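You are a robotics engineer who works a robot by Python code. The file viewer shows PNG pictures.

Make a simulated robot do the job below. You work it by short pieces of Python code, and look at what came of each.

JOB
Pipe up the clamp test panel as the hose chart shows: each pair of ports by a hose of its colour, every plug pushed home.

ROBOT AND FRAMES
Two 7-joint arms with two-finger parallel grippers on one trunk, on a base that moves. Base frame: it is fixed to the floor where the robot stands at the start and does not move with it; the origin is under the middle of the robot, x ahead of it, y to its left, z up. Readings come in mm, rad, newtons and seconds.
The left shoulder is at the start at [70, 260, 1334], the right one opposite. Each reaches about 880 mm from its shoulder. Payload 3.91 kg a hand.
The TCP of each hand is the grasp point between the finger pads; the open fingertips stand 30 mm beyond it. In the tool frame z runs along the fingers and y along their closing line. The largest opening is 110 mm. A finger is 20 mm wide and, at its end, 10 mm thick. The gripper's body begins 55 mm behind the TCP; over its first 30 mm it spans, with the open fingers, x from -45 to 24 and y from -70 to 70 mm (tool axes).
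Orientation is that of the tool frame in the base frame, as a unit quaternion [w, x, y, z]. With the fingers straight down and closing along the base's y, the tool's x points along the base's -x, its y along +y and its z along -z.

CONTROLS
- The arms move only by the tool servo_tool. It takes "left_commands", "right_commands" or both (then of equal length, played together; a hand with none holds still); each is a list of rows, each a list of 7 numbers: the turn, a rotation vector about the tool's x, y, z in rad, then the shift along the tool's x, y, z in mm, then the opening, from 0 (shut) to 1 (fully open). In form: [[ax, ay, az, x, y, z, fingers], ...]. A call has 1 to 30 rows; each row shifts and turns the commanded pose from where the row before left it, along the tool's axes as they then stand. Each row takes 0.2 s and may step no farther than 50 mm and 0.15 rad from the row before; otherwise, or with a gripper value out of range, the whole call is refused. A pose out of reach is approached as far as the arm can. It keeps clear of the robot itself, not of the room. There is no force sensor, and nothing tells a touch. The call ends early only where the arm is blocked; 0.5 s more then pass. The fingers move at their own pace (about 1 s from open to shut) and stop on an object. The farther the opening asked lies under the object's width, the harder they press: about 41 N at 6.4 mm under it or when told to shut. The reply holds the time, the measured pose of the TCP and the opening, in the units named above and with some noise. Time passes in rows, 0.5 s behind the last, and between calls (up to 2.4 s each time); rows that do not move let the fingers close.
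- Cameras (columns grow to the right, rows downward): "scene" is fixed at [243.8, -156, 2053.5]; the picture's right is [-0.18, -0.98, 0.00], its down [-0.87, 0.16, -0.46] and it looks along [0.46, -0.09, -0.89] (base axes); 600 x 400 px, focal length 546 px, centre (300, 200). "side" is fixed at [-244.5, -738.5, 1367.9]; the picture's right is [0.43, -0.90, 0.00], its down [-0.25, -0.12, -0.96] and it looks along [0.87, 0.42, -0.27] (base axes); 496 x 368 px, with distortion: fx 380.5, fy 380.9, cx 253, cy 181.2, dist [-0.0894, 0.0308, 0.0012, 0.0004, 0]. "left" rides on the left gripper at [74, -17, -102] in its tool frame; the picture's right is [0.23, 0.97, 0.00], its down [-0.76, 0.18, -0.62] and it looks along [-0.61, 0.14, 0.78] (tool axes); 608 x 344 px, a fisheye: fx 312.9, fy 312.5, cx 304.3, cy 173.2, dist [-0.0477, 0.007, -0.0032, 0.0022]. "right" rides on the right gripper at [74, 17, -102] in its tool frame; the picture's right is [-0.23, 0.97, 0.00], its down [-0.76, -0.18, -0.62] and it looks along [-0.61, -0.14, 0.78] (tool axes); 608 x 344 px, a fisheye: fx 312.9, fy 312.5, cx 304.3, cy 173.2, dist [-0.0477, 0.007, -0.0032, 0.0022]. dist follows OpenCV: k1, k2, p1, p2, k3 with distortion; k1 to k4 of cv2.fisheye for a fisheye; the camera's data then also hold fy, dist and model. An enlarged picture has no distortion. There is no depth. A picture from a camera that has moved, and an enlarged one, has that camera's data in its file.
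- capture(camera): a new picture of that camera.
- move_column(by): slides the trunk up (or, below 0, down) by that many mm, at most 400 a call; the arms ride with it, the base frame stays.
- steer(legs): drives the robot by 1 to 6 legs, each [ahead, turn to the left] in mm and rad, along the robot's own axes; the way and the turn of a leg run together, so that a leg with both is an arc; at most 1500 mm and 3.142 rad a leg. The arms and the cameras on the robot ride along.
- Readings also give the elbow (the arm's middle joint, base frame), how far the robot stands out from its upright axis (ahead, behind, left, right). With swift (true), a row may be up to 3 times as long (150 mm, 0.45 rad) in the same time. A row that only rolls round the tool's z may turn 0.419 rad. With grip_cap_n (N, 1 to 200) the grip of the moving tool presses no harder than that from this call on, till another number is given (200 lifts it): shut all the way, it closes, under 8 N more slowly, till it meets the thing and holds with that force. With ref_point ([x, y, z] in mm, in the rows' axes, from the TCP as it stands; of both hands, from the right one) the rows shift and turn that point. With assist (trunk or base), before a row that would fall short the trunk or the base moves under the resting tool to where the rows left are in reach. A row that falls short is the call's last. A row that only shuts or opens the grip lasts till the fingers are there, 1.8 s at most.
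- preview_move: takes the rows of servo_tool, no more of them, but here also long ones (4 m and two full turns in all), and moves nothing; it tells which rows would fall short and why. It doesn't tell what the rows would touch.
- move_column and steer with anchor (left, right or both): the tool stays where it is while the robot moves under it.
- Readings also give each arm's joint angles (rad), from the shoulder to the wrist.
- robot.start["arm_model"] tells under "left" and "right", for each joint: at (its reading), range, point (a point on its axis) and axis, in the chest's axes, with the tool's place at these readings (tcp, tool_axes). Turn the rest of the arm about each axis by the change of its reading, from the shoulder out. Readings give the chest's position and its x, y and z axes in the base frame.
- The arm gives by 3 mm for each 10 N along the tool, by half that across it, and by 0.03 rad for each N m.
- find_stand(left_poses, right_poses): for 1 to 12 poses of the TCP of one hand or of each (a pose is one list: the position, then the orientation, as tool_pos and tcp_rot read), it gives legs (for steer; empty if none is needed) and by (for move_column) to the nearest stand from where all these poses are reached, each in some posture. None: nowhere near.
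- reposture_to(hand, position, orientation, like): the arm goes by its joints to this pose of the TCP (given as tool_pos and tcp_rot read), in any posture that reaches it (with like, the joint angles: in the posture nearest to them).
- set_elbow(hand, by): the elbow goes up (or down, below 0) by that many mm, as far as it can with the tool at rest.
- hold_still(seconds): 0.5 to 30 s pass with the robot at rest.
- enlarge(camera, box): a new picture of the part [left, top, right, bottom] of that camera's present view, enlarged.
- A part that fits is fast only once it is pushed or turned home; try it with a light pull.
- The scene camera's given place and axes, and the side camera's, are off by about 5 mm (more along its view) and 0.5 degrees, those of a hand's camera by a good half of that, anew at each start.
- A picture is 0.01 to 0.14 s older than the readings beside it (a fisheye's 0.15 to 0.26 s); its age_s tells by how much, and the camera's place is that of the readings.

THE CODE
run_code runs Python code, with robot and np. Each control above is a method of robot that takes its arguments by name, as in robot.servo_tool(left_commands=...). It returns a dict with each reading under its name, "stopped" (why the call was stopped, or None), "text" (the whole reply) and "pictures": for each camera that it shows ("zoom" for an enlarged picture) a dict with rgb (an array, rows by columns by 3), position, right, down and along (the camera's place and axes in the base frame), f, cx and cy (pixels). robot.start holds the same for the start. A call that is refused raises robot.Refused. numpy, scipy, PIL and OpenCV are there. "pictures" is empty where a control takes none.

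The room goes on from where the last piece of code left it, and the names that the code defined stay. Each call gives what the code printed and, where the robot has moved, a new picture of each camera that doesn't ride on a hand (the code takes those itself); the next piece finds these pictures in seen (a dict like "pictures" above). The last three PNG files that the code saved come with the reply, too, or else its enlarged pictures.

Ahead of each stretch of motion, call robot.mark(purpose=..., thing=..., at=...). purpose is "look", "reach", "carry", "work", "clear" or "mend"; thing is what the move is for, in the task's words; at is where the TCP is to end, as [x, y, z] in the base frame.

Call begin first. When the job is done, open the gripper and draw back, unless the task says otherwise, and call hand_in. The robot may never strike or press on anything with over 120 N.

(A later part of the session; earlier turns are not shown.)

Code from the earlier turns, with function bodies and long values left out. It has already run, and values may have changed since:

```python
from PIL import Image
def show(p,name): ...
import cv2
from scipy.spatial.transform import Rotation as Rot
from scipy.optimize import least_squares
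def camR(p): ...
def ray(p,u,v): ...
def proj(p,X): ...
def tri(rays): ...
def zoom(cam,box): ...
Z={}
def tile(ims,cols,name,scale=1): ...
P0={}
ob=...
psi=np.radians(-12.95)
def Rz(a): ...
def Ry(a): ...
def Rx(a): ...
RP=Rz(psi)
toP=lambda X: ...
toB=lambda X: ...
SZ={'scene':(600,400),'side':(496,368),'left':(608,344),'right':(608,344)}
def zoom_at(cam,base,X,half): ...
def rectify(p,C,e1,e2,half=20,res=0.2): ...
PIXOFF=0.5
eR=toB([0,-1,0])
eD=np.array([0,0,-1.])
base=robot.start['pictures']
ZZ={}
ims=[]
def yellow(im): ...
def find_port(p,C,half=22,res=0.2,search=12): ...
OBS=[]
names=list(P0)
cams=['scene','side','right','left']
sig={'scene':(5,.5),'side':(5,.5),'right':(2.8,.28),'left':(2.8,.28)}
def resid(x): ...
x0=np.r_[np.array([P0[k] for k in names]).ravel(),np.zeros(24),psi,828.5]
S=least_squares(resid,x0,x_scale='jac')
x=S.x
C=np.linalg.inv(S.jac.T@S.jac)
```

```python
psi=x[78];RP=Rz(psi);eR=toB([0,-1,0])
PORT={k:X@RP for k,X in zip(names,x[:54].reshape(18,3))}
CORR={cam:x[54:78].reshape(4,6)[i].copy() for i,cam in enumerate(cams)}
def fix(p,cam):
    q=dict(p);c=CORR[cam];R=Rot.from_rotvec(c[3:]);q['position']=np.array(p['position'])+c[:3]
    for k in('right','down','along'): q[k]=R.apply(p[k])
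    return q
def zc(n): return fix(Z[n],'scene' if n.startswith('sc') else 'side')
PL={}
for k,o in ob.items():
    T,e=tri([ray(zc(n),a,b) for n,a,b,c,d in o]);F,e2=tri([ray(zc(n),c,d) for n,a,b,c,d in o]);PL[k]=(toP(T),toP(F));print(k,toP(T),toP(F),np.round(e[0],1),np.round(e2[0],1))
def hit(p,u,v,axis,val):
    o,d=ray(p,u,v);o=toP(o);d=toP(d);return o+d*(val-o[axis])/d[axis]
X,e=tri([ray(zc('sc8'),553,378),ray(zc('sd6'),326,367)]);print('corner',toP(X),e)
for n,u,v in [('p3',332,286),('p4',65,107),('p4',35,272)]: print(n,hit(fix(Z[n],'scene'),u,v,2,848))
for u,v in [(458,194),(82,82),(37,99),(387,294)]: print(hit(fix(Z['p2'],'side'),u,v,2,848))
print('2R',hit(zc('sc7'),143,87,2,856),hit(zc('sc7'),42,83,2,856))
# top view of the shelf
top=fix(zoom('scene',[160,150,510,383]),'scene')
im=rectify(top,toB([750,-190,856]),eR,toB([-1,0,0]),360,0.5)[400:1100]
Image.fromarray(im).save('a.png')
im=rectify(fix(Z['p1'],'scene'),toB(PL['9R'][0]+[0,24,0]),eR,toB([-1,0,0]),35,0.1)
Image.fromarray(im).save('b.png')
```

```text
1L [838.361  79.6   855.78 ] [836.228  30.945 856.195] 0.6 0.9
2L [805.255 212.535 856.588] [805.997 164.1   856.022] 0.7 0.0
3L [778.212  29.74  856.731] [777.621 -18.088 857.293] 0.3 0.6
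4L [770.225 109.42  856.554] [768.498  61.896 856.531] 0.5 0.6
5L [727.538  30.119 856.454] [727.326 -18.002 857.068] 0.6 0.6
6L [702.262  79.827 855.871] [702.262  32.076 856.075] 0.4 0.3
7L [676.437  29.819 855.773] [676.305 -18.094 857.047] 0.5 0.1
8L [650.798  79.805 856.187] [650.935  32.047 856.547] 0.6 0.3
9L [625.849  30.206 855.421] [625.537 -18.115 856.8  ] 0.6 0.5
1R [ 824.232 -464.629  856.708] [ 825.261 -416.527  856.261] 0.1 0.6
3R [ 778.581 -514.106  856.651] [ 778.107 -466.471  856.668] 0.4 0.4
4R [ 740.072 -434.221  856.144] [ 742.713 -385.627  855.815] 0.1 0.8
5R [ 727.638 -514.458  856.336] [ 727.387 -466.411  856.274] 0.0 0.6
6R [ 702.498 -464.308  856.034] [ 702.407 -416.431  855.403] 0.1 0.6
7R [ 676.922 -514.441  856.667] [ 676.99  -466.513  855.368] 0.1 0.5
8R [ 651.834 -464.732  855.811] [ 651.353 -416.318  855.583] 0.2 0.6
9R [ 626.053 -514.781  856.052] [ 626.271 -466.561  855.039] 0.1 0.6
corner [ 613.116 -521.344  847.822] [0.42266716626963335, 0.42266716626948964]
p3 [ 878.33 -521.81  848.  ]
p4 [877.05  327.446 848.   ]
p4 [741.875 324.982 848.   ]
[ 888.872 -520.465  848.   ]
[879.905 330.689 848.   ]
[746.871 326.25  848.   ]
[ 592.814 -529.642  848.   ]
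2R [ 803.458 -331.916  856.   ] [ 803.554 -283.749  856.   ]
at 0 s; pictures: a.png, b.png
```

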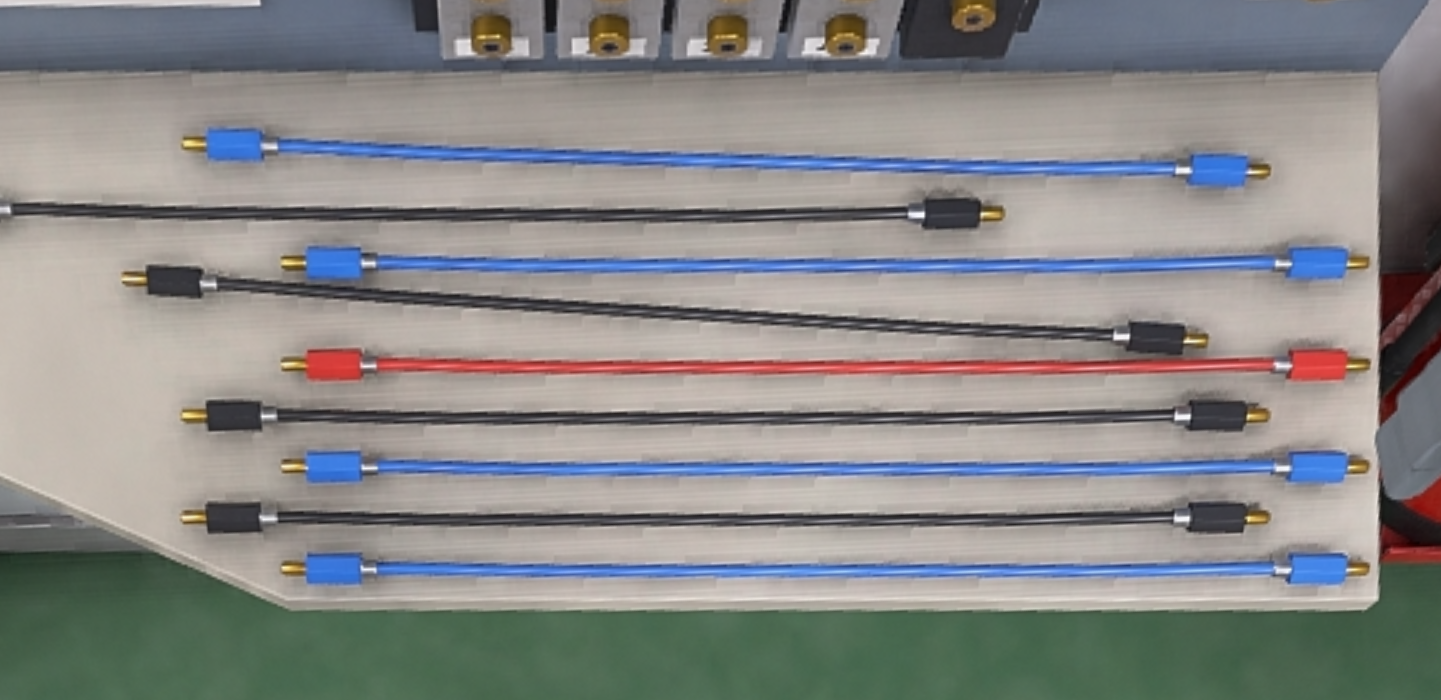

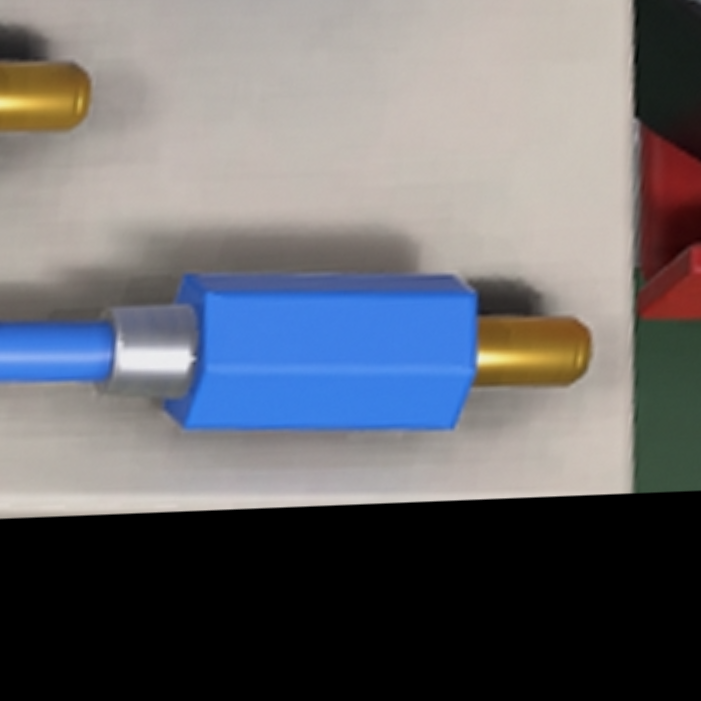

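```python
sd=fix(zoom('side',[185,225,375,325]),'side')
for xx,nm in [(626,'H9'),(676.7,'H7')]:
    C=toB([xx,-242,856]);n_=2200
    s=np.linspace(-20,-464,112);zz=np.linspace(846,866,201)
    out=[]
    for si in s:
        uv=proj(sd,toB(np.c_[np.full(201,xx),np.full(201,si),zz])).astype(np.float32)
        c=cv2.remap(sd['rgb'],uv[None,:,0]-.5,uv[None,:,1]-.5,cv2.INTER_LINEAR)[0].astype(float)
        w=np.clip((c[:,2]-c[:,0])/(c[:,2]+10)-0.15,0,0.25)*(np.abs(zz-855)<7.5);out.append((w*zz).sum()/max(w.sum(),1e-6))
    print(nm,np.round(np.array(out).reshape(-1,4).mean(1),1))
# gripper outline: project a tool-frame grid into the side picture
def q2R(q): return Rot.from_quat([q[1],q[2],q[3],q[0]]).as_matrix()
g=fix(zoom('side',[245,0,350,78]),'side');im=cv2.resize(g['rgb'],None,fx=2,fy=2,interpolation=cv2.INTER_CUBIC)
R=q2R(robot.start['left_tcp_rot']);T=np.array(robot.start['left_tool_pos'])
def draw(im,p,pts,col,sc=1,closed=False):
    uv=proj(p,pts)*sc-.5
    cv2.polylines(im,[np.round(uv*16).astype(np.int32)],closed,col,1,cv2.LINE_AA,4)
for zt in(-55,-85): draw(im,g,T+np.array([[-45,-70,zt],[24,-70,zt],[24,70,zt],[-45,70,zt]])@R.T,(255,0,0),2,True)
for sg in(1,-1): draw(im,g,T+np.array([[-10,55*sg,30],[10,55*sg,30],[10,65*sg,30],[-10,65*sg,30]])@R.T,(0,255,0),2,True)
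Image.fromarray(im).save('a.png')
g=fix(zoom('scene',[480,150,600,330]),'scene');im=cv2.resize(g['rgb'],None,fx=2,fy=2,interpolation=cv2.INTER_CUBIC)
R=q2R(robot.start['right_tcp_rot']);T=np.array(robot.start['right_tool_pos'])
for zt in(-55,-85): draw(im,g,T+np.array([[-45,-70,zt],[24,-70,zt],[24,70,zt],[-45,70,zt]])@R.T,(255,0,0),2,True)
for sg in(1,-1): draw(im,g,T+np.array([[-10,55*sg,30],[10,55*sg,30],[10,65*sg,30],[-10,65*sg,30]])@R.T,(0,255,0),2,True)
Image.fromarray(im).save('b.png')
```

```text
H9 [855.7 855.2 854.2 853.3 852.7 852.3 852.2 852.1 852.2 852.2 852.1 852.2 852.2 852.2 852.2 852.2 852.2 852.3 852.2 852.3 852.3 852.3 852.4 852.8 853.4 854.3
 855.3 855.9]
H7 [856.  855.4 854.5 853.7 853.  852.5 852.4 852.4 852.4 852.5 852.4 852.5 852.5 852.5 852.5 852.5 852.5 852.5 852.5 852.5 852.5 852.6 852.6 853.1 853.7 854.5
 855.6 856.3]
at 0 s; pictures: a.png, b.png
```

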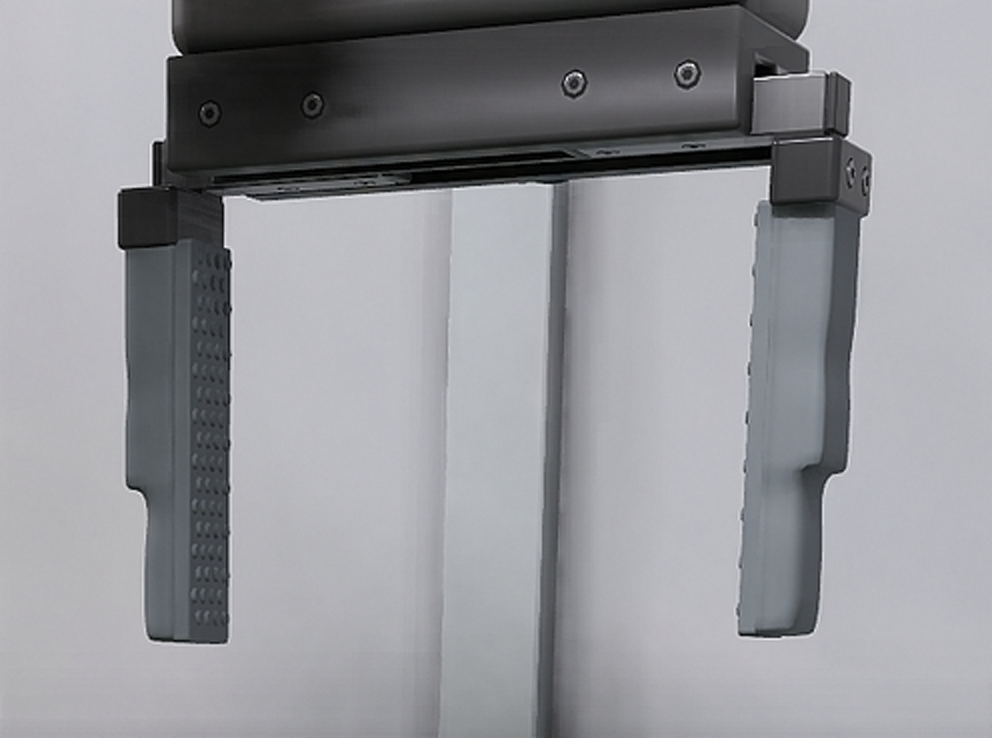

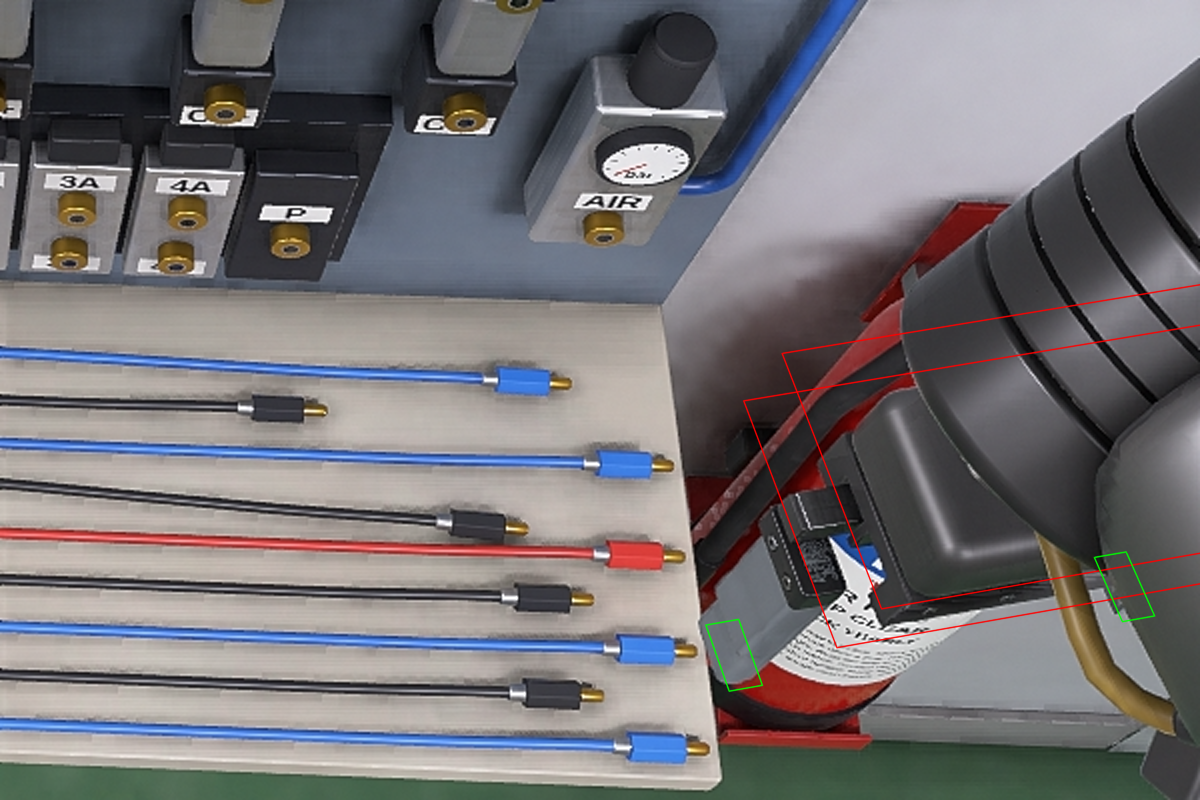

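```python
g=fix(zoom('side',[245,0,350,78]),'side');im=cv2.resize(g['rgb'],None,fx=2,fy=2,interpolation=cv2.INTER_CUBIC)
R=q2R(robot.start['right_tcp_rot']);T=np.array(robot.start['right_tool_pos'])
for zt in(-55,-75): draw(im,g,T+np.array([[-24,-57,zt],[24,-57,zt],[24,57,zt],[-24,57,zt]])@R.T,(255,0,0),2,True)
for sg in(1,-1): draw(im,g,T+np.array([[-10,55*sg,30],[10,55*sg,30],[10,65*sg,30],[-10,65*sg,30]])@R.T,(0,255,0),2,True)
Image.fromarray(im).save('a.png')
from scipy.optimize import minimize
LH=448.;LG=81.
def hose(pa,da,pb,db,N=28,init=None,floor=852.2):
    # pa,pb: ferrule ends; da,db: directions in which the hose leaves them
    pa,pb,da,db=[np.array(v,float) for v in(pa,pb,da,db)];h=LH/N
    if init is None:
        t=np.linspace(0,1,N+1)[:,None];k=200
        init=(1-t)**3*pa+3*t*(1-t)**2*(pa+k*da)+3*t**2*(1-t)*(pb+k*db)+t**3*pb-np.array([0,0,60])*np.sin(np.pi*t)**2
    def E(v):
        X=np.vstack([pa-h*da,pa,v.reshape(-1,3),pb,pb-h*db]);G=np.zeros_like(X)
        e=X[1:]-X[:-1];l=np.linalg.norm(e,axis=1);c=e[1:]-e[:-1];w=np.ones(len(c));w[0]=w[-1]=2;B=LG**3/h**3
        en=0.5*B*(w*(c**2).sum(1)).sum();gc=B*w[:,None]*c;G[2:]+=gc;G[1:-1]-=2*gc;G[:-2]+=gc
        ks=3000.;en+=0.5*ks*((l-h)**2).sum();ge=(ks*(l-h)/l)[:,None]*e;G[1:]+=ge;G[:-1]-=ge
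        en+=h*X[:,2].sum();G[:,2]+=h
        pen=np.clip(floor-X[:,2],0,None)*(X[:,0]>613);en+=50*(pen**2).sum();G[:,2]-=100*pen
        return en,G[2:-2].ravel()
    r=minimize(E,init[1:-1].ravel(),jac=True,method='L-BFGS-B',options=dict(maxiter=5000,maxfun=10000,ftol=1e-13))
    return np.vstack([pa,r.x.reshape(-1,3),pb])
PAIRS=[('AIR','P','r'),('1A','C3+','b'),('1B','C3-','k'),('2A','C1-','b'),('2B','C1+','k'),('3A','C4+','b'),('3B','C4-','k'),('4A','C2-','b'),('4B','C2+','k')]
LOOP={a:hose(PORT[a]-[35,0,0],[-1,0,0],PORT[b]-[35,0,0],[-1,0,0]) for a,b,c in PAIRS}
def views(items,name):
    im=np.full((1100,1500,3),255,np.uint8)
    F=[lambda X:np.c_[(100-X[:,1])*1.3,(1300-X[:,2])*1.3],lambda X:np.c_[900+(X[:,0]-480)*1.3,(1300-X[:,2])*1.3],lambda X:np.c_[(100-X[:,1])*1.3,630+(900-X[:,0])*1.3]]
    for f in F:
        for k,X in PORT.items():
            u=f(X[None])[0].astype(int);cv2.circle(im,tuple(u),10,(200,160,0),1)
            if f is F[0]:cv2.putText(im,k,tuple(u+[10,-8]),0,.45,(0,0,0),1)
        cv2.polylines(im,[f(np.array([[878,327,849],[742,327,849],[613,30,849],[613,-521,849],[878,-521,849],[878,-521,1300]])).astype(np.int32)],False,(150,150,150),1)
        for X,c,w in items: cv2.polylines(im,[f(np.array(X,float)).astype(np.int32)],False,c,w,cv2.LINE_AA)
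    Image.fromarray(im).save(name)
COL={'r':(220,0,0),'b':(0,80,255),'k':(0,0,0)}
views([(LOOP[a],COL[c],5) for a,b,c in PAIRS],'b.png')
for a in LOOP: print(a,LOOP[a].min(0))
```

```text
AIR [ 698.957 -445.96   851.776]
1A [ 705.889 -245.532  915.522]
1B [ 700.287 -243.257  947.688]
2A [ 684.797 -131.354  967.48 ]
2B [ 692.348 -131.351  889.177]
3A [ 705.882 -353.517  915.514]
3B [ 700.286 -351.242  947.686]
4A [ 684.776 -239.282  967.478]
4B [ 692.336 -239.277  889.18 ]
at 0 s; pictures: a.png, b.png
```

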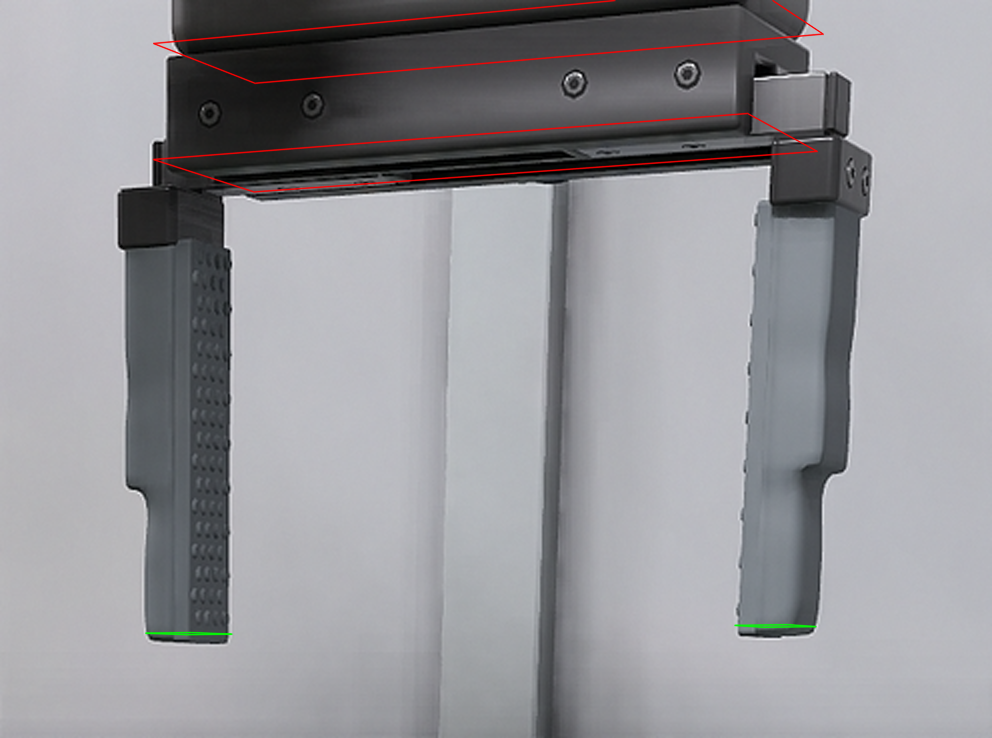

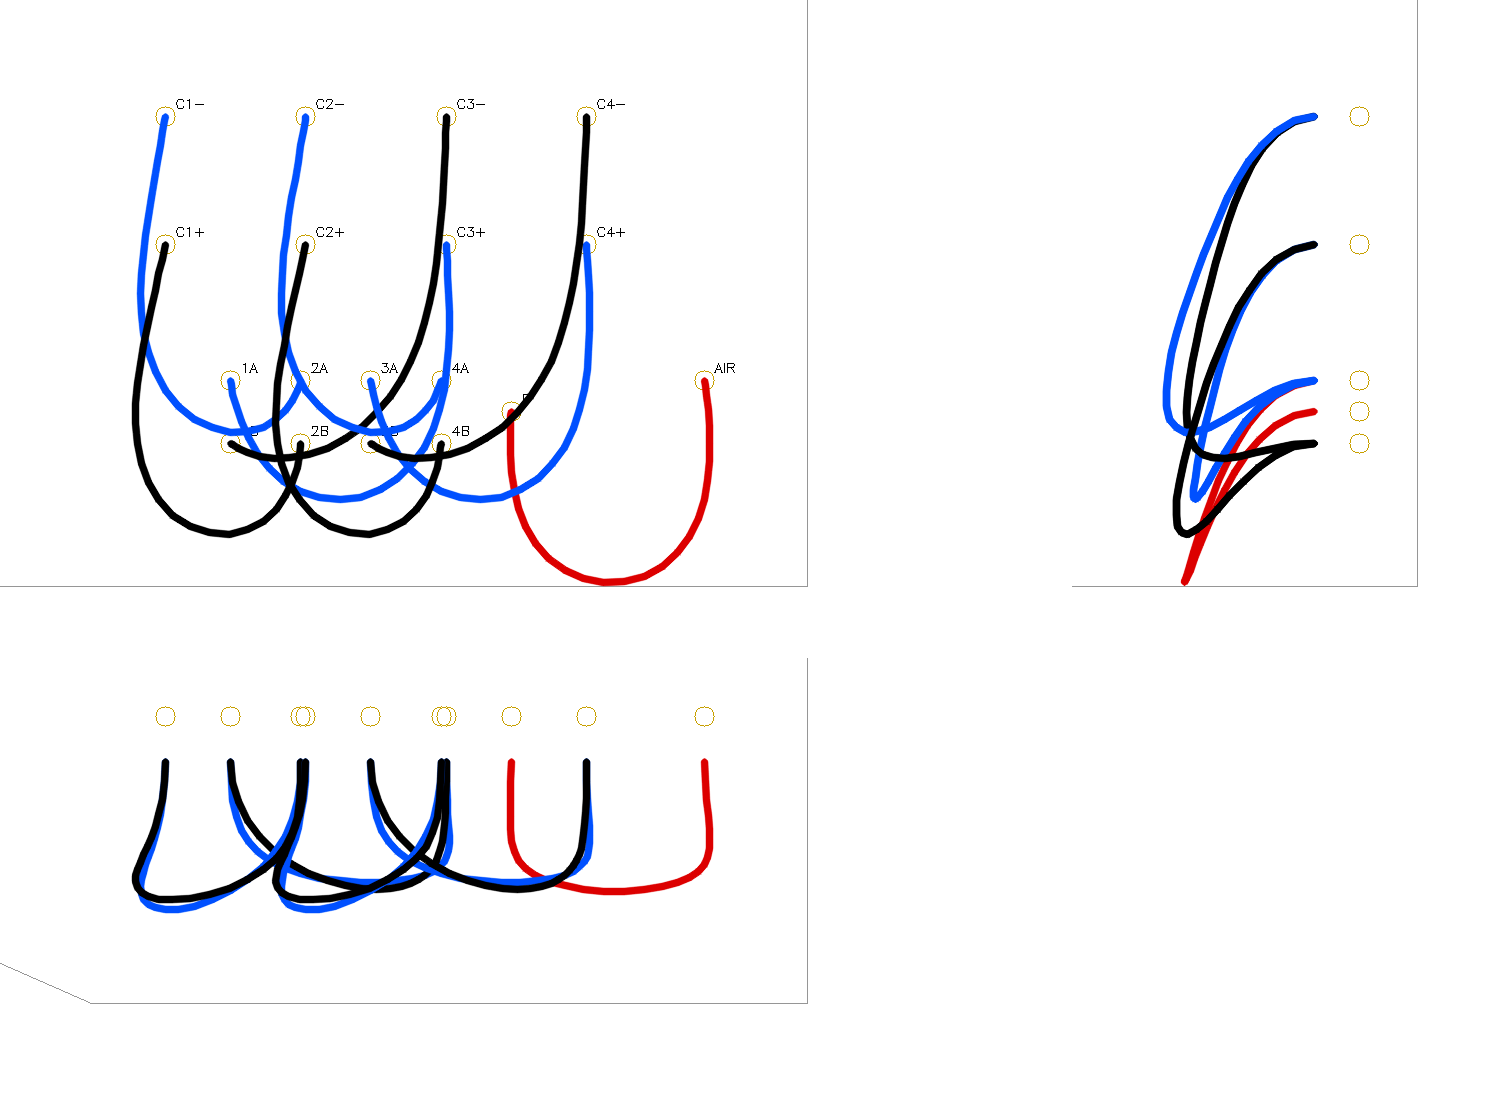

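```python
AM={h:{k:np.array(v) for k,v in robot.start['arm_model'][h].items()} for h in('left','right')}
def rodr(a,t):
    K=np.array([[0,-a[2],a[1]],[a[2],0,-a[0]],[-a[1],a[0],0]]);return np.eye(3)+np.sin(t)*K+(1-np.cos(t))*K@K
for h in AM: AM[h]['axis']=AM[h]['axis']/np.linalg.norm(AM[h]['axis'],axis=1)[:,None]
def fk(h,q):
    m=AM[h];R=np.eye(3);t=np.zeros(3);pts=[];ax=[]
    for i in range(7):
        p=m['point'][i];pts.append(R@p+t);ax.append(R@m['axis'][i])
        Ri=rodr(m['axis'][i],q[i]-m['at'][i]);t=t+R@(p-Ri@p);R=R@Ri
    return R@m['tcp']+t,R@m['tool_axes'].T,np.array(pts),np.array(ax)
def rv(R): return cv2.Rodrigues(R)[0].ravel()
def ik(h,p,R,q0,it=60,center=0.0):
    q=np.array(q0,float);lo,hi=AM[h]['range'].T;mid=(lo+hi)/2;hw=(hi-lo)/2
    for k in range(it):
        t,Rt,pts,ax=fk(h,q);e=np.r_[(p-t)/300,rv(R@Rt.T)]
        J=np.vstack([np.cross(ax,t-pts).T/300,ax.T]);Ji=J.T@np.linalg.inv(J@J.T+1e-3*np.eye(6))
        dq=Ji@e
        if center and k<it-6: dq+=(np.eye(7)-Ji@J)@(-center*((q-mid)/hw)**5/hw)
        n=np.abs(dq).max()
        if n>.4:dq*=.4/n
        q=np.clip(q+dq,lo,hi)
        if n<1e-4:break
    t,Rt,pts,ax=fk(h,q);return q,np.linalg.norm(p-t)+300*np.linalg.norm(rv(R@Rt.T)),pts
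def margin(h,q): lo,hi=AM[h]['range'].T;return np.minimum(q-lo,hi-q).min()
for h in AM:
    t,R,pts,ax=fk(h,np.zeros(7));print(h,t,'\n',R,'\n',pts,'\n',ax)
def Rtool(yaw,th,roll=0,top=True):
    # plug points along yaw (panel frame, deg); hand tilted th from square to the plug; rolled about the plug's axis
    t=np.radians(th);z=np.array([np.sin(t),0,-np.cos(t)]);xx=np.array([np.cos(t),0,np.sin(t)])*(1 if top else -1)
    return Rz(np.radians(yaw))@Rx(np.radians(roll))@np.c_[xx,np.cross(z,xx),z]
rng=np.random.default_rng(0)
def sols(h,p,R,n=25):
    lo,hi=AM[h]['range'].T;out=[]
    for i in range(n):
        q,e,pts=ik(h,p,R,rng.uniform(lo,hi),it=70,center=.5)
        if e<1 and not any(np.abs(q-o[0]).max()<.4 for o in out): out.append((q,margin(h,q),pts[3]))
    return sorted(out,key=lambda o:-o[1])
CH=np.array([100,-215,1334.])
for top in(True,False):
  for h,nm,X,yaw in[('left','pick',[650,30,856],90),('left','ins',[818,-131,1007],0),('right','pick',[650,-460,856],-90),('right','ins',[818,-239,1007],0)]:
    R=Rtool(yaw,45,0,top);p=np.array(X)-24*R[:,2]-CH
    print(top,h,nm)
    for q,mg,el in sols(h,p,R,16)[:4]: print('   ',np.round(q,2),round(mg,2),np.round(el+CH))
```

```text
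left [  69.862  260.204 -878.084] 
 [[-1. -0.  0.]
 [-0.  1. -0.]
 [-0. -0. -1.]] 
 [[  69.8    188.       0.   ]
 [  69.806  260.4     -0.028]
 [  69.754  260.379 -113.607]
 [ 100.797  260.375 -378.511]
 [  69.846  260.252 -610.641]
 [  69.833  260.256 -688.084]
 [  69.845  260.226 -743.084]] 
 [[ 0. -1.  0.]
 [ 1.  0.  0.]
 [-0.  0.  1.]
 [ 0. -1.  0.]
 [ 1.  0.  0.]
 [ 0. -1.  0.]
 [-0.  0.  1.]]
right [  69.976 -259.995 -877.956] 
 [[-1. -0.  0.]
 [-0.  1. -0.]
 [-0. -0. -1.]] 
 [[  69.8   -187.5      0.1  ]
 [  69.803 -259.9      0.1  ]
 [  69.85  -259.983 -113.439]
 [ 100.915 -259.93  -378.341]
 [  69.95  -259.988 -610.385]
 [  69.948 -259.996 -687.956]
 [  69.968 -260.002 -742.956]] 
 [[ 0. -1.  0.]
 [-1. -0. -0.]
 [ 0. -0. -1.]
 [-0. -1.  0.]
 [-1.  0. -0.]
 [ 0. -1.  0.]
 [ 0. -0. -1.]]
True left pick
True left ins
    [ 0.93  0.19 -0.86  1.39 -0.8  -1.24 -1.51] 0.59 [ 483.   95. 1125.]
    [ 1.34  0.24 -1.55  1.36 -0.98 -0.87 -0.75] 0.49 [ 535.  105. 1249.]
    [ 0.63 -0.25 -0.41  1.38  0.89 -1.19  2.67] 0.15 [ 406.  -60. 1056.]
True right pick
True right ins
    [ 1.28  0.09 -1.43  1.22 -0.99 -0.96 -0.83] 0.48 [ 535. -480. 1229.]
    [ 0.91  0.06 -0.89  1.31 -0.56 -1.3  -1.72] 0.46 [ 482. -475. 1118.]
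    [ 0.67 -0.31 -0.51  1.24  0.9  -1.15  2.79] 0.09 [ 412. -344. 1073.]
False left pick
False left ins
    [ 0.9   0.18 -0.83  1.4  -0.76 -1.26  1.56] 0.59 [ 478.   92. 1117.]
    [ 0.72  0.08 -0.67  1.46 -0.12 -1.36  0.79] 0.49 [ 438.   58. 1066.]
    [ 0.67 -0.   -0.63  1.45  0.32 -1.35  0.31] 0.4 [ 424.   26. 1052.]
False right pick
False right ins
    [ 0.99  0.08 -0.98  1.28 -0.75 -1.25  1.69] 0.48 [ 497. -480. 1142.]
    [ 0.76 -0.04 -0.79  1.35  0.2  -1.35  0.59] 0.37 [ 445. -439. 1075.]
at 0 s; pictures: none, as the robot has not moved
```

```python
import time
def fkb(h,Q):
    m=AM[h];n=len(Q);R=np.tile(np.eye(3),(n,1,1));t=np.zeros((n,3));pts=np.zeros((n,7,3));ax=np.zeros((n,7,3))
    for i in range(7):
        p=m['point'][i];a=m['axis'][i];pts[:,i]=R@p+t;ax[:,i]=R@a
        K=np.array([[0,-a[2],a[1]],[a[2],0,-a[0]],[-a[1],a[0],0]]);d=(Q[:,i]-m['at'][i])[:,None,None]
        Ri=np.eye(3)+np.sin(d)*K+(1-np.cos(d))*(K@K);t=t+np.einsum('nij,nj->ni',R,p-Ri@p);R=R@Ri
    return R@m['tcp']+t,R@m['tool_axes'].T,pts,ax
def ikb(h,P,R,Q,it=70,center=.4):
    Q=Q.copy();lo,hi=AM[h]['range'].T;mid=(lo+hi)/2;hw=(hi-lo)/2
    for k in range(it+1):
        t,Rt,pts,ax=fkb(h,Q);e=np.c_[(P-t)/300,Rot.from_matrix(R@Rt.transpose(0,2,1)).as_rotvec()]
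        if k==it:break
        J=np.concatenate([np.cross(ax,t[:,None]-pts)/300,ax],2).transpose(0,2,1)
        g=np.einsum('nij,ni->nj',J,e);act=~(((Q<=lo+1e-6)&(g<0))|((Q>=hi-1e-6)&(g>0)));J=J*act[:,None,:]
        Ji=J.transpose(0,2,1)@np.linalg.inv(J@J.transpose(0,2,1)+2e-3*np.eye(6))
        dq=np.einsum('nij,nj->ni',Ji,e)
        if k<it-10: dq+=np.einsum('nij,nj->ni',np.eye(7)-Ji@J,-center*((Q-mid)/hw)**5/hw)
        dq*=np.minimum(1,.4/(np.abs(dq).max(1)+1e-9))[:,None];Q=np.clip(Q+dq,lo,hi)
    return Q,300*np.linalg.norm(e,axis=1),np.minimum(Q-lo,hi-Q).min(1),pts
def best(h,Ps,Rs,n=16):
    Ps=np.array(Ps);Rs=np.array(Rs);lo,hi=AM[h]['range'].T
    Q,e,mg,pts=ikb(h,np.repeat(Ps,n,0),np.repeat(Rs,n,0),rng.uniform(lo,hi,(len(Ps)*n,7)))
    sc=np.where(e<1.5,mg,-e/300).reshape(-1,n);i=sc.argmax(1);j=np.arange(len(Ps))*n+i
    return sc.max(1),Q[j],pts[j]
t0=time.time()
for th in(45,35,25):
    Ps=[];Rs=[];xs=[50,100,150,200,250,300];zs=[1150,1240,1334,1425]
    for cz in zs:
        for cx in xs:
            R=Rtool(90,th);Ps.append(np.array([650,30,856])-24*R[:,2]-[cx,-215,cz]);Rs.append(R)
    sc,Q,pts=best('left',Ps,Rs);print(th,'\n',sc.reshape(len(zs),-1));print(Q[sc.argmax()],pts[sc.argmax()][3])
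print(time.time()-t0)
```

```text
45 
 [[-0.023  0.024  0.029  0.075  0.127  0.185]
 [-0.023  0.018 -0.304  0.033  0.056  0.081]
 [ 0.161  0.     0.035  0.022  0.014  0.01 ]
 [-0.012  0.375  0.126  0.031 -0.04   0.019]]
[ 0.774 -0.013 -0.914  0.562 -0.814 -1.632 -0.149] [ 347.759  231.044 -257.111]
35 
 [[ 0.051  0.086  0.117  0.149  0.187  0.178]
 [ 0.092  0.109  0.113  0.119  0.127  0.137]
 [ 0.123  0.1    0.135 -0.158  0.103  0.083]
 [ 0.402  0.339  0.172  0.113  0.123  0.114]]
[ 0.787  0.001 -0.807  0.558 -0.36  -1.507 -0.677] [ 353.175  238.334 -251.874]
25 
 [[ 0.16   0.183  0.201  0.221  0.244  0.106]
 [ 0.183  0.215  0.21   0.203  0.196  0.185]
 [ 0.152  0.196 -0.035  0.223  0.194  0.157]
 [ 0.468  0.342  0.229  0.207  0.206  0.197]]
[ 0.789  0.066 -0.66   0.624 -0.723 -1.428 -0.445] [ 356.023  266.54  -249.534]
1.8695926666259766
at 0 s; pictures: none, as the robot has not moved
```

```python
xs=[350,400,450,500,550,600,650];zs=[1100,1180,1260,1340,1425]
for th,roll in[(45,0),(40,0),(40,-8),(40,8),(30,0)]:
    Ps=[];Rs=[]
    for cz in zs:
        for dx in xs:
            R=Rtool(90,th,roll);Ps.append(np.array([dx,245,856-cz])-24*R[:,2]);Rs.append(R)
    sc,Q,pts=best('left',Ps,Rs,40);print(th,roll,R[:,2],'\n',np.round(sc.reshape(len(zs),-1),2))
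    if th==45:
        for i in [0,2,9,16,18,21,23,28,30,31]: print('   ',zs[i//7],xs[i%7],np.round(Q[i],2),np.round(pts[i][3]))
```

```text
45 0 [ 0.     0.707 -0.707] 
 [[ 0.2   0.17  0.1   0.04  0.02 -0.03 -0.04]
 [ 0.15  0.1   0.06  0.02  0.   -0.02  0.01]
 [ 0.06  0.04  0.03  0.01  0.   -0.02  0.13]
 [ 0.01  0.01  0.02  0.03  0.    0.16  0.27]
 [ 0.02  0.03  0.03  0.12  0.37 -0.01 -0.14]]
    1100 350 [ 2.08 -0.19 -2.32  2.32 -1.25  0.38  2.16] [401. 167. 161.]
    1100 450 [ 2.07 -0.17 -2.47  1.95 -1.3   0.4   1.74] [406. 177. 155.]
    1180 450 [ 1.85 -0.18 -2.51  1.84 -1.33  0.27  1.77] [431. 174.  78.]
    1260 450 [ 1.63 -0.19 -2.54  1.65 -1.36  0.16  1.74] [439. 173.  -4.]
    1260 550 [ 1.55 -0.2  -2.56  1.13 -1.43  0.2   1.29] [437. 168. -35.]
    1340 350 [ 1.38 -0.22 -2.56  1.75 -1.38 -0.01  2.03] [425. 162. -93.]
    1340 450 [ 1.4  -0.18 -2.54  1.38 -1.4   0.04  1.63] [429. 176. -88.]
    1425 350 [ 1.14 -0.19 -2.55  1.39 -1.43 -0.14  1.83] [ 394.  174. -178.]
    1425 450 [ 1.13 -0.18 -2.48  0.95 -1.44 -0.11  1.4 ] [ 392.  173. -181.]
    1425 500 [ 0.54  0.14 -0.95  1.08 -0.2  -1.88 -0.66] [ 280.  286. -315.]
40 0 [ 0.     0.643 -0.766] 
 [[ 0.16  0.2   0.14  0.08  0.03  0.01 -0.05]
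 [ 0.17  0.13  0.1   0.07  0.04  0.01 -0.01]
 [ 0.09  0.08  0.07  0.07  0.06  0.02  0.2 ]
 [ 0.05  0.06  0.08  0.08  0.04  0.18  0.36]
 [ 0.07  0.08  0.06  0.15  0.4   0.34 -0.1 ]]
40 -8 [ 0.107  0.643 -0.759] 
 [[ 0.08  0.21  0.15  0.1   0.07  0.03  0.01]
 [ 0.16  0.13  0.1  -0.41  0.06  0.06  0.02]
 [ 0.07  0.06  0.06  0.07  0.08  0.06  0.08]
 [ 0.01  0.03  0.06  0.09  0.06  0.16  0.41]
 [ 0.03  0.06  0.1   0.18  0.38  0.44 -0.05]]
40 8 [-0.107  0.643 -0.759] 
 [[ 0.24  0.18  0.11  0.04  0.02 -0.05  0.02]
 [ 0.17  0.13  0.08  0.04  0.03 -0.03  0.1 ]
 [ 0.11  0.09  0.06  0.04  0.01 -0.01  0.1 ]
 [ 0.07  0.07  0.07  0.07  0.01  0.24 -0.03]
 [ 0.09  0.08  0.04  0.12  0.36 -0.04 -0.17]]
30 0 [ 0.     0.5   -0.866] 
 [[ 0.09  0.25  0.2   0.16  0.12  0.08  0.03]
 [ 0.18  0.19  0.17  0.16  0.14  0.12  0.06]
 [ 0.15  0.15  0.16  0.17  0.17  0.13  0.09]
 [ 0.12  0.15  0.18  0.17  0.15  0.15  0.41]
 [ 0.16  0.17  0.16  0.2   0.35  0.44 -0.05]]
at 0 s; pictures: none, as the robot has not moved
```

```python
def famB(h,Ps,Rs):
    Ps=np.array(Ps);Rs=np.array(Rs);seeds=np.array([[.7,.05,-.8,.8,-.4,-1.5,-.5],[.9,.15,-.85,1.4,-.6,-1.2,-1.5],[.5,.3,-.4,1.2,0,-1.3,-1.2]]);n=len(seeds)
    Q,e,mg,pts=ikb(h,np.repeat(Ps,n,0),np.repeat(Rs,n,0),np.tile(seeds,(len(Ps),1)),it=90)
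    sc=np.where(e<1.5,mg,-e/300).reshape(-1,n);i=sc.argmax(1);j=np.arange(len(Ps))*n+i
    return sc.max(1),Q[j],pts[j]
K=[('left','H9',[626,2,856],90,42,0),('right','H9',[626,-487,856],-90,42,0),('left','H8',[651,52,856],90,42,0),('right','H8',[651,-437,856],-90,42,0),
('left','H6',[702,52,856],90,42,0),('right','H6',[702,-437,856],-90,42,0),
('left','H1',[838,52,856],90,-10,-16),('right','H1',[824,-437,856],-90,-30,10),('left','H2',[805,185,856],90,0,-5),('right','H2',[804,-305,856],-90,-25,12),('left','H3',[778,2,856],90,-25,-5),('right','H3',[778,-487,856],-90,-15,5)]
for h,k,roll in[('right','2B',0),('left','2B',0),('left','C1+',0),('left','C1-',0),('right','4B',0),('left','C2-',0),('left','1B',0),('right','C3-',0),('right','C3+',70),('left','3B',0),('right','C4-',0),('right','C4+',70),('left','P',0),('right','AIR',0)]:
    K.append((h,k,PORT[k]-[15,0,0],0,42,roll))
zs=[1200,1260,1320,1380,1425]
print(Rtool(0,42,70)[:,2],Rtool(90,0,-16)[:,2],Rtool(-90,0,16)[:,2])
for h,nm,X,yaw,th,roll in K:
    R=Rtool(yaw,th,roll);Ps=[np.array(X)-24*R[:,2]-[cx,-217,cz] for cx in(70,100,130) for cz in zs]
    sc,Q,pts=famB(h,Ps,[R]*len(Ps));print(h[0],nm.ljust(4),' | '.join(' '.join('%5.2f'%v for v in row) for row in sc.reshape(3,-1)),np.round(Q[8],2))
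```

```text
[ 0.669  0.698 -0.254] [ 0.276 -0.    -0.961] [ 0.276  0.    -0.961]
l H9   -0.34 -0.20 -0.05  0.12  0.34 | -0.40 -0.27 -0.12  0.04  0.20 | -0.45 -0.32 -0.18 -0.02  0.12 [ 0.6   0.11 -0.97  1.15  0.03 -1.96 -0.9 ]
r H9   -0.31 -0.18 -0.03  0.13  0.34 | -0.37 -0.24 -0.10  0.06  0.21 | -0.41 -0.28 -0.15  0.00  0.14 [ 0.57  0.22 -0.92  1.23  0.   -1.94 -0.93]
l H8   -0.26 -0.13  0.02  0.22  0.43 | -0.32 -0.19 -0.05  0.12  0.31 | -0.38 -0.25 -0.11  0.05  0.20 [ 0.62  0.17 -0.91  1.11 -0.   -1.89 -0.95]
r H8   -0.27 -0.13  0.00  0.23  0.33 | -0.35 -0.21 -0.06  0.11  0.32 | -0.41 -0.27 -0.13  0.03  0.19 [ 0.65  0.08 -0.95  1.02  0.02 -1.9  -0.92]
l H6   -0.12  0.00  0.22  0.37 -0.06 | -0.20 -0.07  0.08  0.35  0.37 | -0.28 -0.15  0.00  0.18  0.41 [ 0.84  0.04 -0.8   0.62 -0.7  -1.66 -0.39]
r H6   -0.11  0.00  0.25 -0.01 -0.11 | -0.20 -0.08  0.07  0.34 -0.02 | -0.30 -0.16 -0.01  0.18  0.36 [ 0.84 -0.05 -0.85  0.56 -0.49 -1.67 -0.53]
l H1    0.53  0.47 -0.01 -0.10 -0.15 |  0.43  0.54  0.53  0.16 -0.07 |  0.25  0.45  0.56  0.54  0.32 [ 1.    0.05  0.28  0.19 -0.03 -0.94 -1.78]
r H1    0.39  0.15 -0.08 -0.17 -0.22 |  0.42  0.43  0.34 -0.08 -0.16 |  0.13  0.40  0.47  0.32 -0.07 [ 1.05  0.09  0.69  0.03 -0.   -1.07 -2.04]
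l H2    0.44  0.30 -0.06 -0.13 -0.19 |  0.33  0.51  0.44 -0.05 -0.13 |  0.11  0.32  0.59  0.46 -0.04 [ 1.06  0.2   0.13  0.1  -0.   -1.08 -1.81]
r H2    0.33  0.32  0.26 -0.07 -0.14 |  0.20  0.34  0.35  0.26 -0.06 |  0.07  0.20  0.38  0.37  0.27 [ 0.9  -0.14  0.32  0.35 -0.25 -1.05 -1.51]
l H3    0.33  0.45  0.39 -0.05 -0.12 |  0.07  0.27  0.47  0.40 -0.04 | -0.02  0.12  0.35  0.48  0.41 [ 0.87  0.03  0.46  0.44 -0.43 -1.29 -1.5 ]
r H3    0.23  0.49  0.44 -0.03 -0.10 |  0.07  0.24  0.52  0.45 -0.02 | -0.02  0.13  0.34  0.54  0.48 [ 0.85  0.1   0.26  0.49 -0.53 -1.28 -1.32]
r 2B    0.15  0.15  0.13  0.00 -0.05 |  0.17  0.20  0.20  0.15  0.06 |  0.16  0.22  0.24  0.22  0.18 [ 1.02 -0.25 -1.24  0.68 -0.35 -0.98 -1.61]
l 2B    0.41  0.53  0.59  0.57  0.53 |  0.35  0.49  0.60  0.62  0.59 |  0.33  0.45  0.60  0.66  0.64 [ 1.04  0.22 -1.32  1.19 -0.64 -0.95 -1.29]
l C1+   0.16  0.26  0.38  0.47  0.52 |  0.08  0.18  0.31  0.44  0.49 |  0.00  0.11  0.24  0.36  0.51 [ 0.74  0.04 -0.08  1.54 -0.94 -1.52 -2.12]
l C1-   0.05  0.11  0.19  0.31  0.39 | -0.02  0.03  0.11  0.22  0.32 | -0.09 -0.03  0.04  0.15  0.25 [ 0.85 -0.13  0.1   1.63 -0.73 -1.79 -2.51]
r 4B    0.35  0.43  0.44  0.41  0.36 |  0.31  0.42  0.48  0.47  0.44 |  0.29  0.39  0.49  0.51  0.49 [ 1.01  0.07 -1.25  1.06 -0.56 -1.02 -1.42]
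l C2-   0.11  0.17  0.22  0.28  0.35 |  0.02  0.08  0.16  0.25  0.31 | -0.06  0.00  0.08  0.18  0.27 [ 0.9  -0.15 -0.22  1.52 -0.64 -1.75 -2.27]
l 1B    0.44  0.53  0.68  0.69  0.65 |  0.37  0.53  0.64  0.74  0.71 |  0.32  0.47  0.60  0.77  0.77 [ 1.03  0.34 -1.3   1.27 -0.65 -0.91 -1.3 ]
r C3-   0.10  0.13  0.18  0.24  0.31 |  0.07  0.12  0.17  0.22  0.27 | -0.02  0.03  0.11  0.21  0.27 [ 0.96 -0.18 -0.36  1.41 -0.64 -1.72 -2.12]
r C3+   0.74  0.75  0.77  0.78  0.76 |  0.74  0.79  0.80  0.82  0.81 |  0.74  0.80  0.83  0.86  0.86 [ 0.88  0.42 -1.    1.45 -0.31 -0.23 -0.85]
l 3B    0.36  0.45  0.46  0.43  0.38 |  0.32  0.43  0.50  0.49  0.46 |  0.30  0.40  0.51  0.53  0.51 [ 1.05  0.09 -1.32  1.07 -0.62 -0.98 -1.3 ]
r C4-   0.07  0.13  0.21  0.30  0.38 |  0.00  0.05  0.13  0.24  0.32 | -0.09 -0.02  0.06  0.17  0.26 [ 0.87 -0.14 -0.07  1.59 -0.67 -1.77 -2.39]
r C4+   0.71  0.75  0.84  0.93  0.92 |  0.73  0.75  0.83  0.98  0.98 |  0.74  0.75  0.83  0.91  1.00 [ 0.79  0.58 -0.8   1.47 -0.47 -0.08 -0.9 ]
l P     0.16  0.18  0.17  0.12 -0.01 |  0.16  0.21  0.23  0.21  0.16 |  0.15  0.21  0.26  0.26  0.23 [ 1.05 -0.19 -1.21  0.79 -0.47 -1.04 -1.52]
r AIR   0.36  0.44  0.50  0.71  0.86 |  0.26  0.40  0.44  0.66  0.84 |  0.20  0.31  0.48  0.60  0.81 [ 1.07  0.54 -1.22  1.42 -0.81 -0.85 -1.25]
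at 0 s; pictures: none, as the robot has not moved
```

```python
def R2q(R):
    x_,y_,z_,w=Rot.from_matrix(R).as_quat();return [float(w),float(x_),float(y_),float(z_)]
ST=dict(robot.start)
def upd(r):
    for k,v in r.items():
        if k not in('pictures','text'): ST[k]=v
    if r.get('stopped'): print('STOPPED',r['stopped'])
    return r
READY={}
for h,sg in(('left',1),('right',-1)):
    R=Rtool(50*sg,15);p=np.array([440,230*sg,1000.])
    sc,Q,pts=famB(h,[p-ST['chest position']],[R]);READY[h]=(p,R,Q[0]);print(h,sc,Q[0],pts[0][3])
    q0=np.array(ST[h+'_joint angles']);t,Rt,pp,ax=fkb(h,q0+np.linspace(0,1,9)[:,None]*(Q[0]-q0));print(np.round(np.c_[t,pp[:,3]]+[0,0,1334]*2))
```

```text
left [-0.22] [ 0.158  0.309 -0.455  2.175  0.19  -2.007 -1.982] [ 154.534  362.473 -355.854]
[[ 316.    4. 1399.  222.  263. 1682.]
 [ 326.  -81. 1357.  321.  273. 1618.]
 [ 326. -154. 1365.  395.  284. 1528.]
 [ 360. -186. 1407.  438.  295. 1419.]
 [ 443. -162. 1429.  445.  307. 1303.]
 [ 544.  -82. 1383.  416.  320. 1190.]
 [ 603.   31. 1255.  353.  334. 1092.]
 [ 569.  149. 1087.  263.  348. 1019.]
 [ 436.  246.  946.  155.  362.  978.]]
right [-0.207] [ 0.143  0.175 -0.289  2.17  -0.06  -2.007 -1.941] [ 152.752 -317.04  -366.012]
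[[ 415. -502. 1408.  162. -463. 1642.]
 [ 433. -586. 1319.  137. -549. 1571.]
 [ 461. -624. 1223.  117. -609. 1477.]
 [ 492. -621. 1136.  103. -637. 1368.]
 [ 518. -589. 1067.   99. -630. 1255.]
 [ 529. -533. 1015.  104. -590. 1150.]
 [ 521. -458.  976.  117. -520. 1061.]
 [ 494. -359.  953.  134. -426.  999.]
 [ 449. -239.  957.  153. -317.  968.]]
at 0 s; pictures: none, as the robot has not moved
```

```python
for h,sg in(('left',1),('right',-1)):
    R=Rtool(15*sg,45);p=np.array([560,220*sg,970.])
    sc,Q,pts=famB(h,[p-ST['chest position']],[R]);READY[h]=(p,R,Q[0]);print(h,sc,Q[0],pts[0][3])
if all(margin(h,READY[h][2])>.15 for h in READY):
  for h in('left','right'):
    p,R,q=READY[h]
    robot.mark(purpose='reach',thing='black hose',at=p.tolist())
    try:
        r=upd(robot.reposture_to(hand=h,position=p.tolist(),orientation=R2q(R),like=q.tolist()));print(r['text'])
    except robot.Refused as e: print(h,'refused',e);break
```

```text
left [0.451] [ 0.455  0.473 -0.699  1.97  -0.483 -1.556 -1.669] [ 243.281  415.054 -300.359]
right [0.454] [ 0.452  0.474 -0.692  1.971 -0.487 -1.553 -1.669] [ 242.32  -415.059 -300.476]
time: 5.0
left_tool_pos: [560.0, 220.5, 969.6]
left_tcp_rot: [-0.049, 0.916, 0.12, 0.38]
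left_gripper_width: 110.2
left_joint angles: [0.447, 0.459, -0.658, 1.967, -0.567, -1.555, -1.625]
left_elbow: [242.3, 411.7, 1031.4]
right_tool_pos: [415.4, -502.8, 1407.2]
right_tcp_rot: [0.0, 0.001, 1.0, 0.0]
right_gripper_width: 110.2
right_joint angles: [-0.197, 2.559, 0.188, 1.588, -1.389, 0.956, 1.888]
right_elbow: [161.7, -464.1, 1640.4]
trunk travel left (down, up): [-844.0, 96.0]
robot x, y, heading: [-3.4, -0.6, -0.002]
stands out: [604.0, 284.0, 489.0, 572.0]
chest position: [0.8, 0.5, 1334.4]
chest axes: [[1.0, 0.0, -0.0002], [0.0, 1.0, 0.0001], [0.0002, -0.0001, 1.0]]
time: 9.7
left_tool_pos: [559.9, 220.1, 969.8]
left_tcp_rot: [-0.049, 0.916, 0.12, 0.38]
left_gripper_width: 110.2
left_joint angles: [0.452, 0.469, -0.684, 1.967, -0.513, -1.552, -1.655]
left_elbow: [245.1, 414.7, 1034.1]
right_tool_pos: [559.1, -220.4, 969.4]
right_tcp_rot: [0.051, 0.915, -0.122, 0.381]
right_gripper_width: 110.2
right_joint angles: [0.457, 0.464, -0.674, 1.963, -0.593, -1.555, -1.583]
right_elbow: [245.0, -411.5, 1035.5]
trunk travel left (down, up): [-844.0, 96.0]
robot x, y, heading: [-3.4, -0.6, -0.002]
stands out: [604.0, 284.0, 492.0, 491.0]
chest position: [0.5, -0.1, 1335.5]
chest axes: [[1.0, 0.0, -0.0001], [0.0, 1.0, 0.0003], [0.0001, -0.0003, 1.0]]
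at 10 s; pictures: scene, side
```

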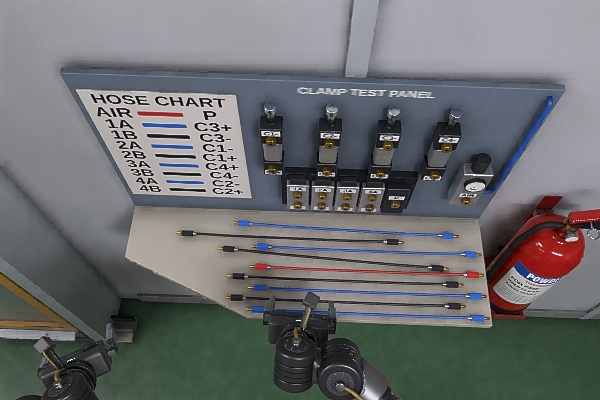

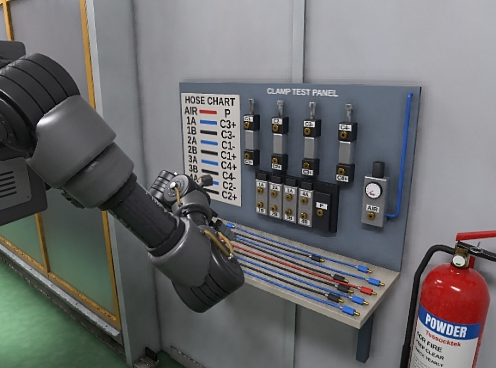

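```python
def toolpose(h): return np.array(ST[h+'_tool_pos'],float),q2R(ST[h+'_tcp_rot'])
def boxlines(lo,hi):
    import itertools
    c=np.array(list(itertools.product(*zip(lo,hi))),float);return [c[[i,j]] for i in range(8) for j in range(i) if (c[i]!=c[j]).sum()==1]
outs=[]
for cam,box in[('scene',[240,280,420,400]),('side',[130,160,290,320]),('scene',[10,320,130,400])]:
    g=fix(zoom(cam,box),cam);im=cv2.resize(g['rgb'],None,fx=1.5,fy=1.5,interpolation=cv2.INTER_CUBIC)
    for h,sg in(('left',-1),('right',1)):
        T,R=toolpose(h)
        for L in boxlines([74-10,17*sg-10,-112],[84,17*sg+10,-92]): draw(im,g,T+L@R.T,(255,0,0),1.5)
        a=np.linspace(0,2*np.pi,40)
        for zt in(-100,-190): draw(im,g,T+np.c_[45*np.cos(a),45*np.sin(a),a*0+zt]@R.T,(0,255,0),1.5)
        t,Rt,pts,ax=fk(h,ST[h+'_joint angles']);draw(im,g,np.vstack([pts,t])+ST['chest position'],(255,255,0),1.5)
    outs.append(im)
tile(outs,2,'a.png')
cl=robot.capture(camera='left');cr=robot.capture(camera='right');print(cl.keys())
tile([cl['pictures']['left']['rgb'],cr['pictures']['right']['rgb']],1,'b.png',1.5)
```

```text
dict_keys(['stopped', 'text', 'taken', 'pictures'])
at 10 s; pictures: a.png, b.png
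```

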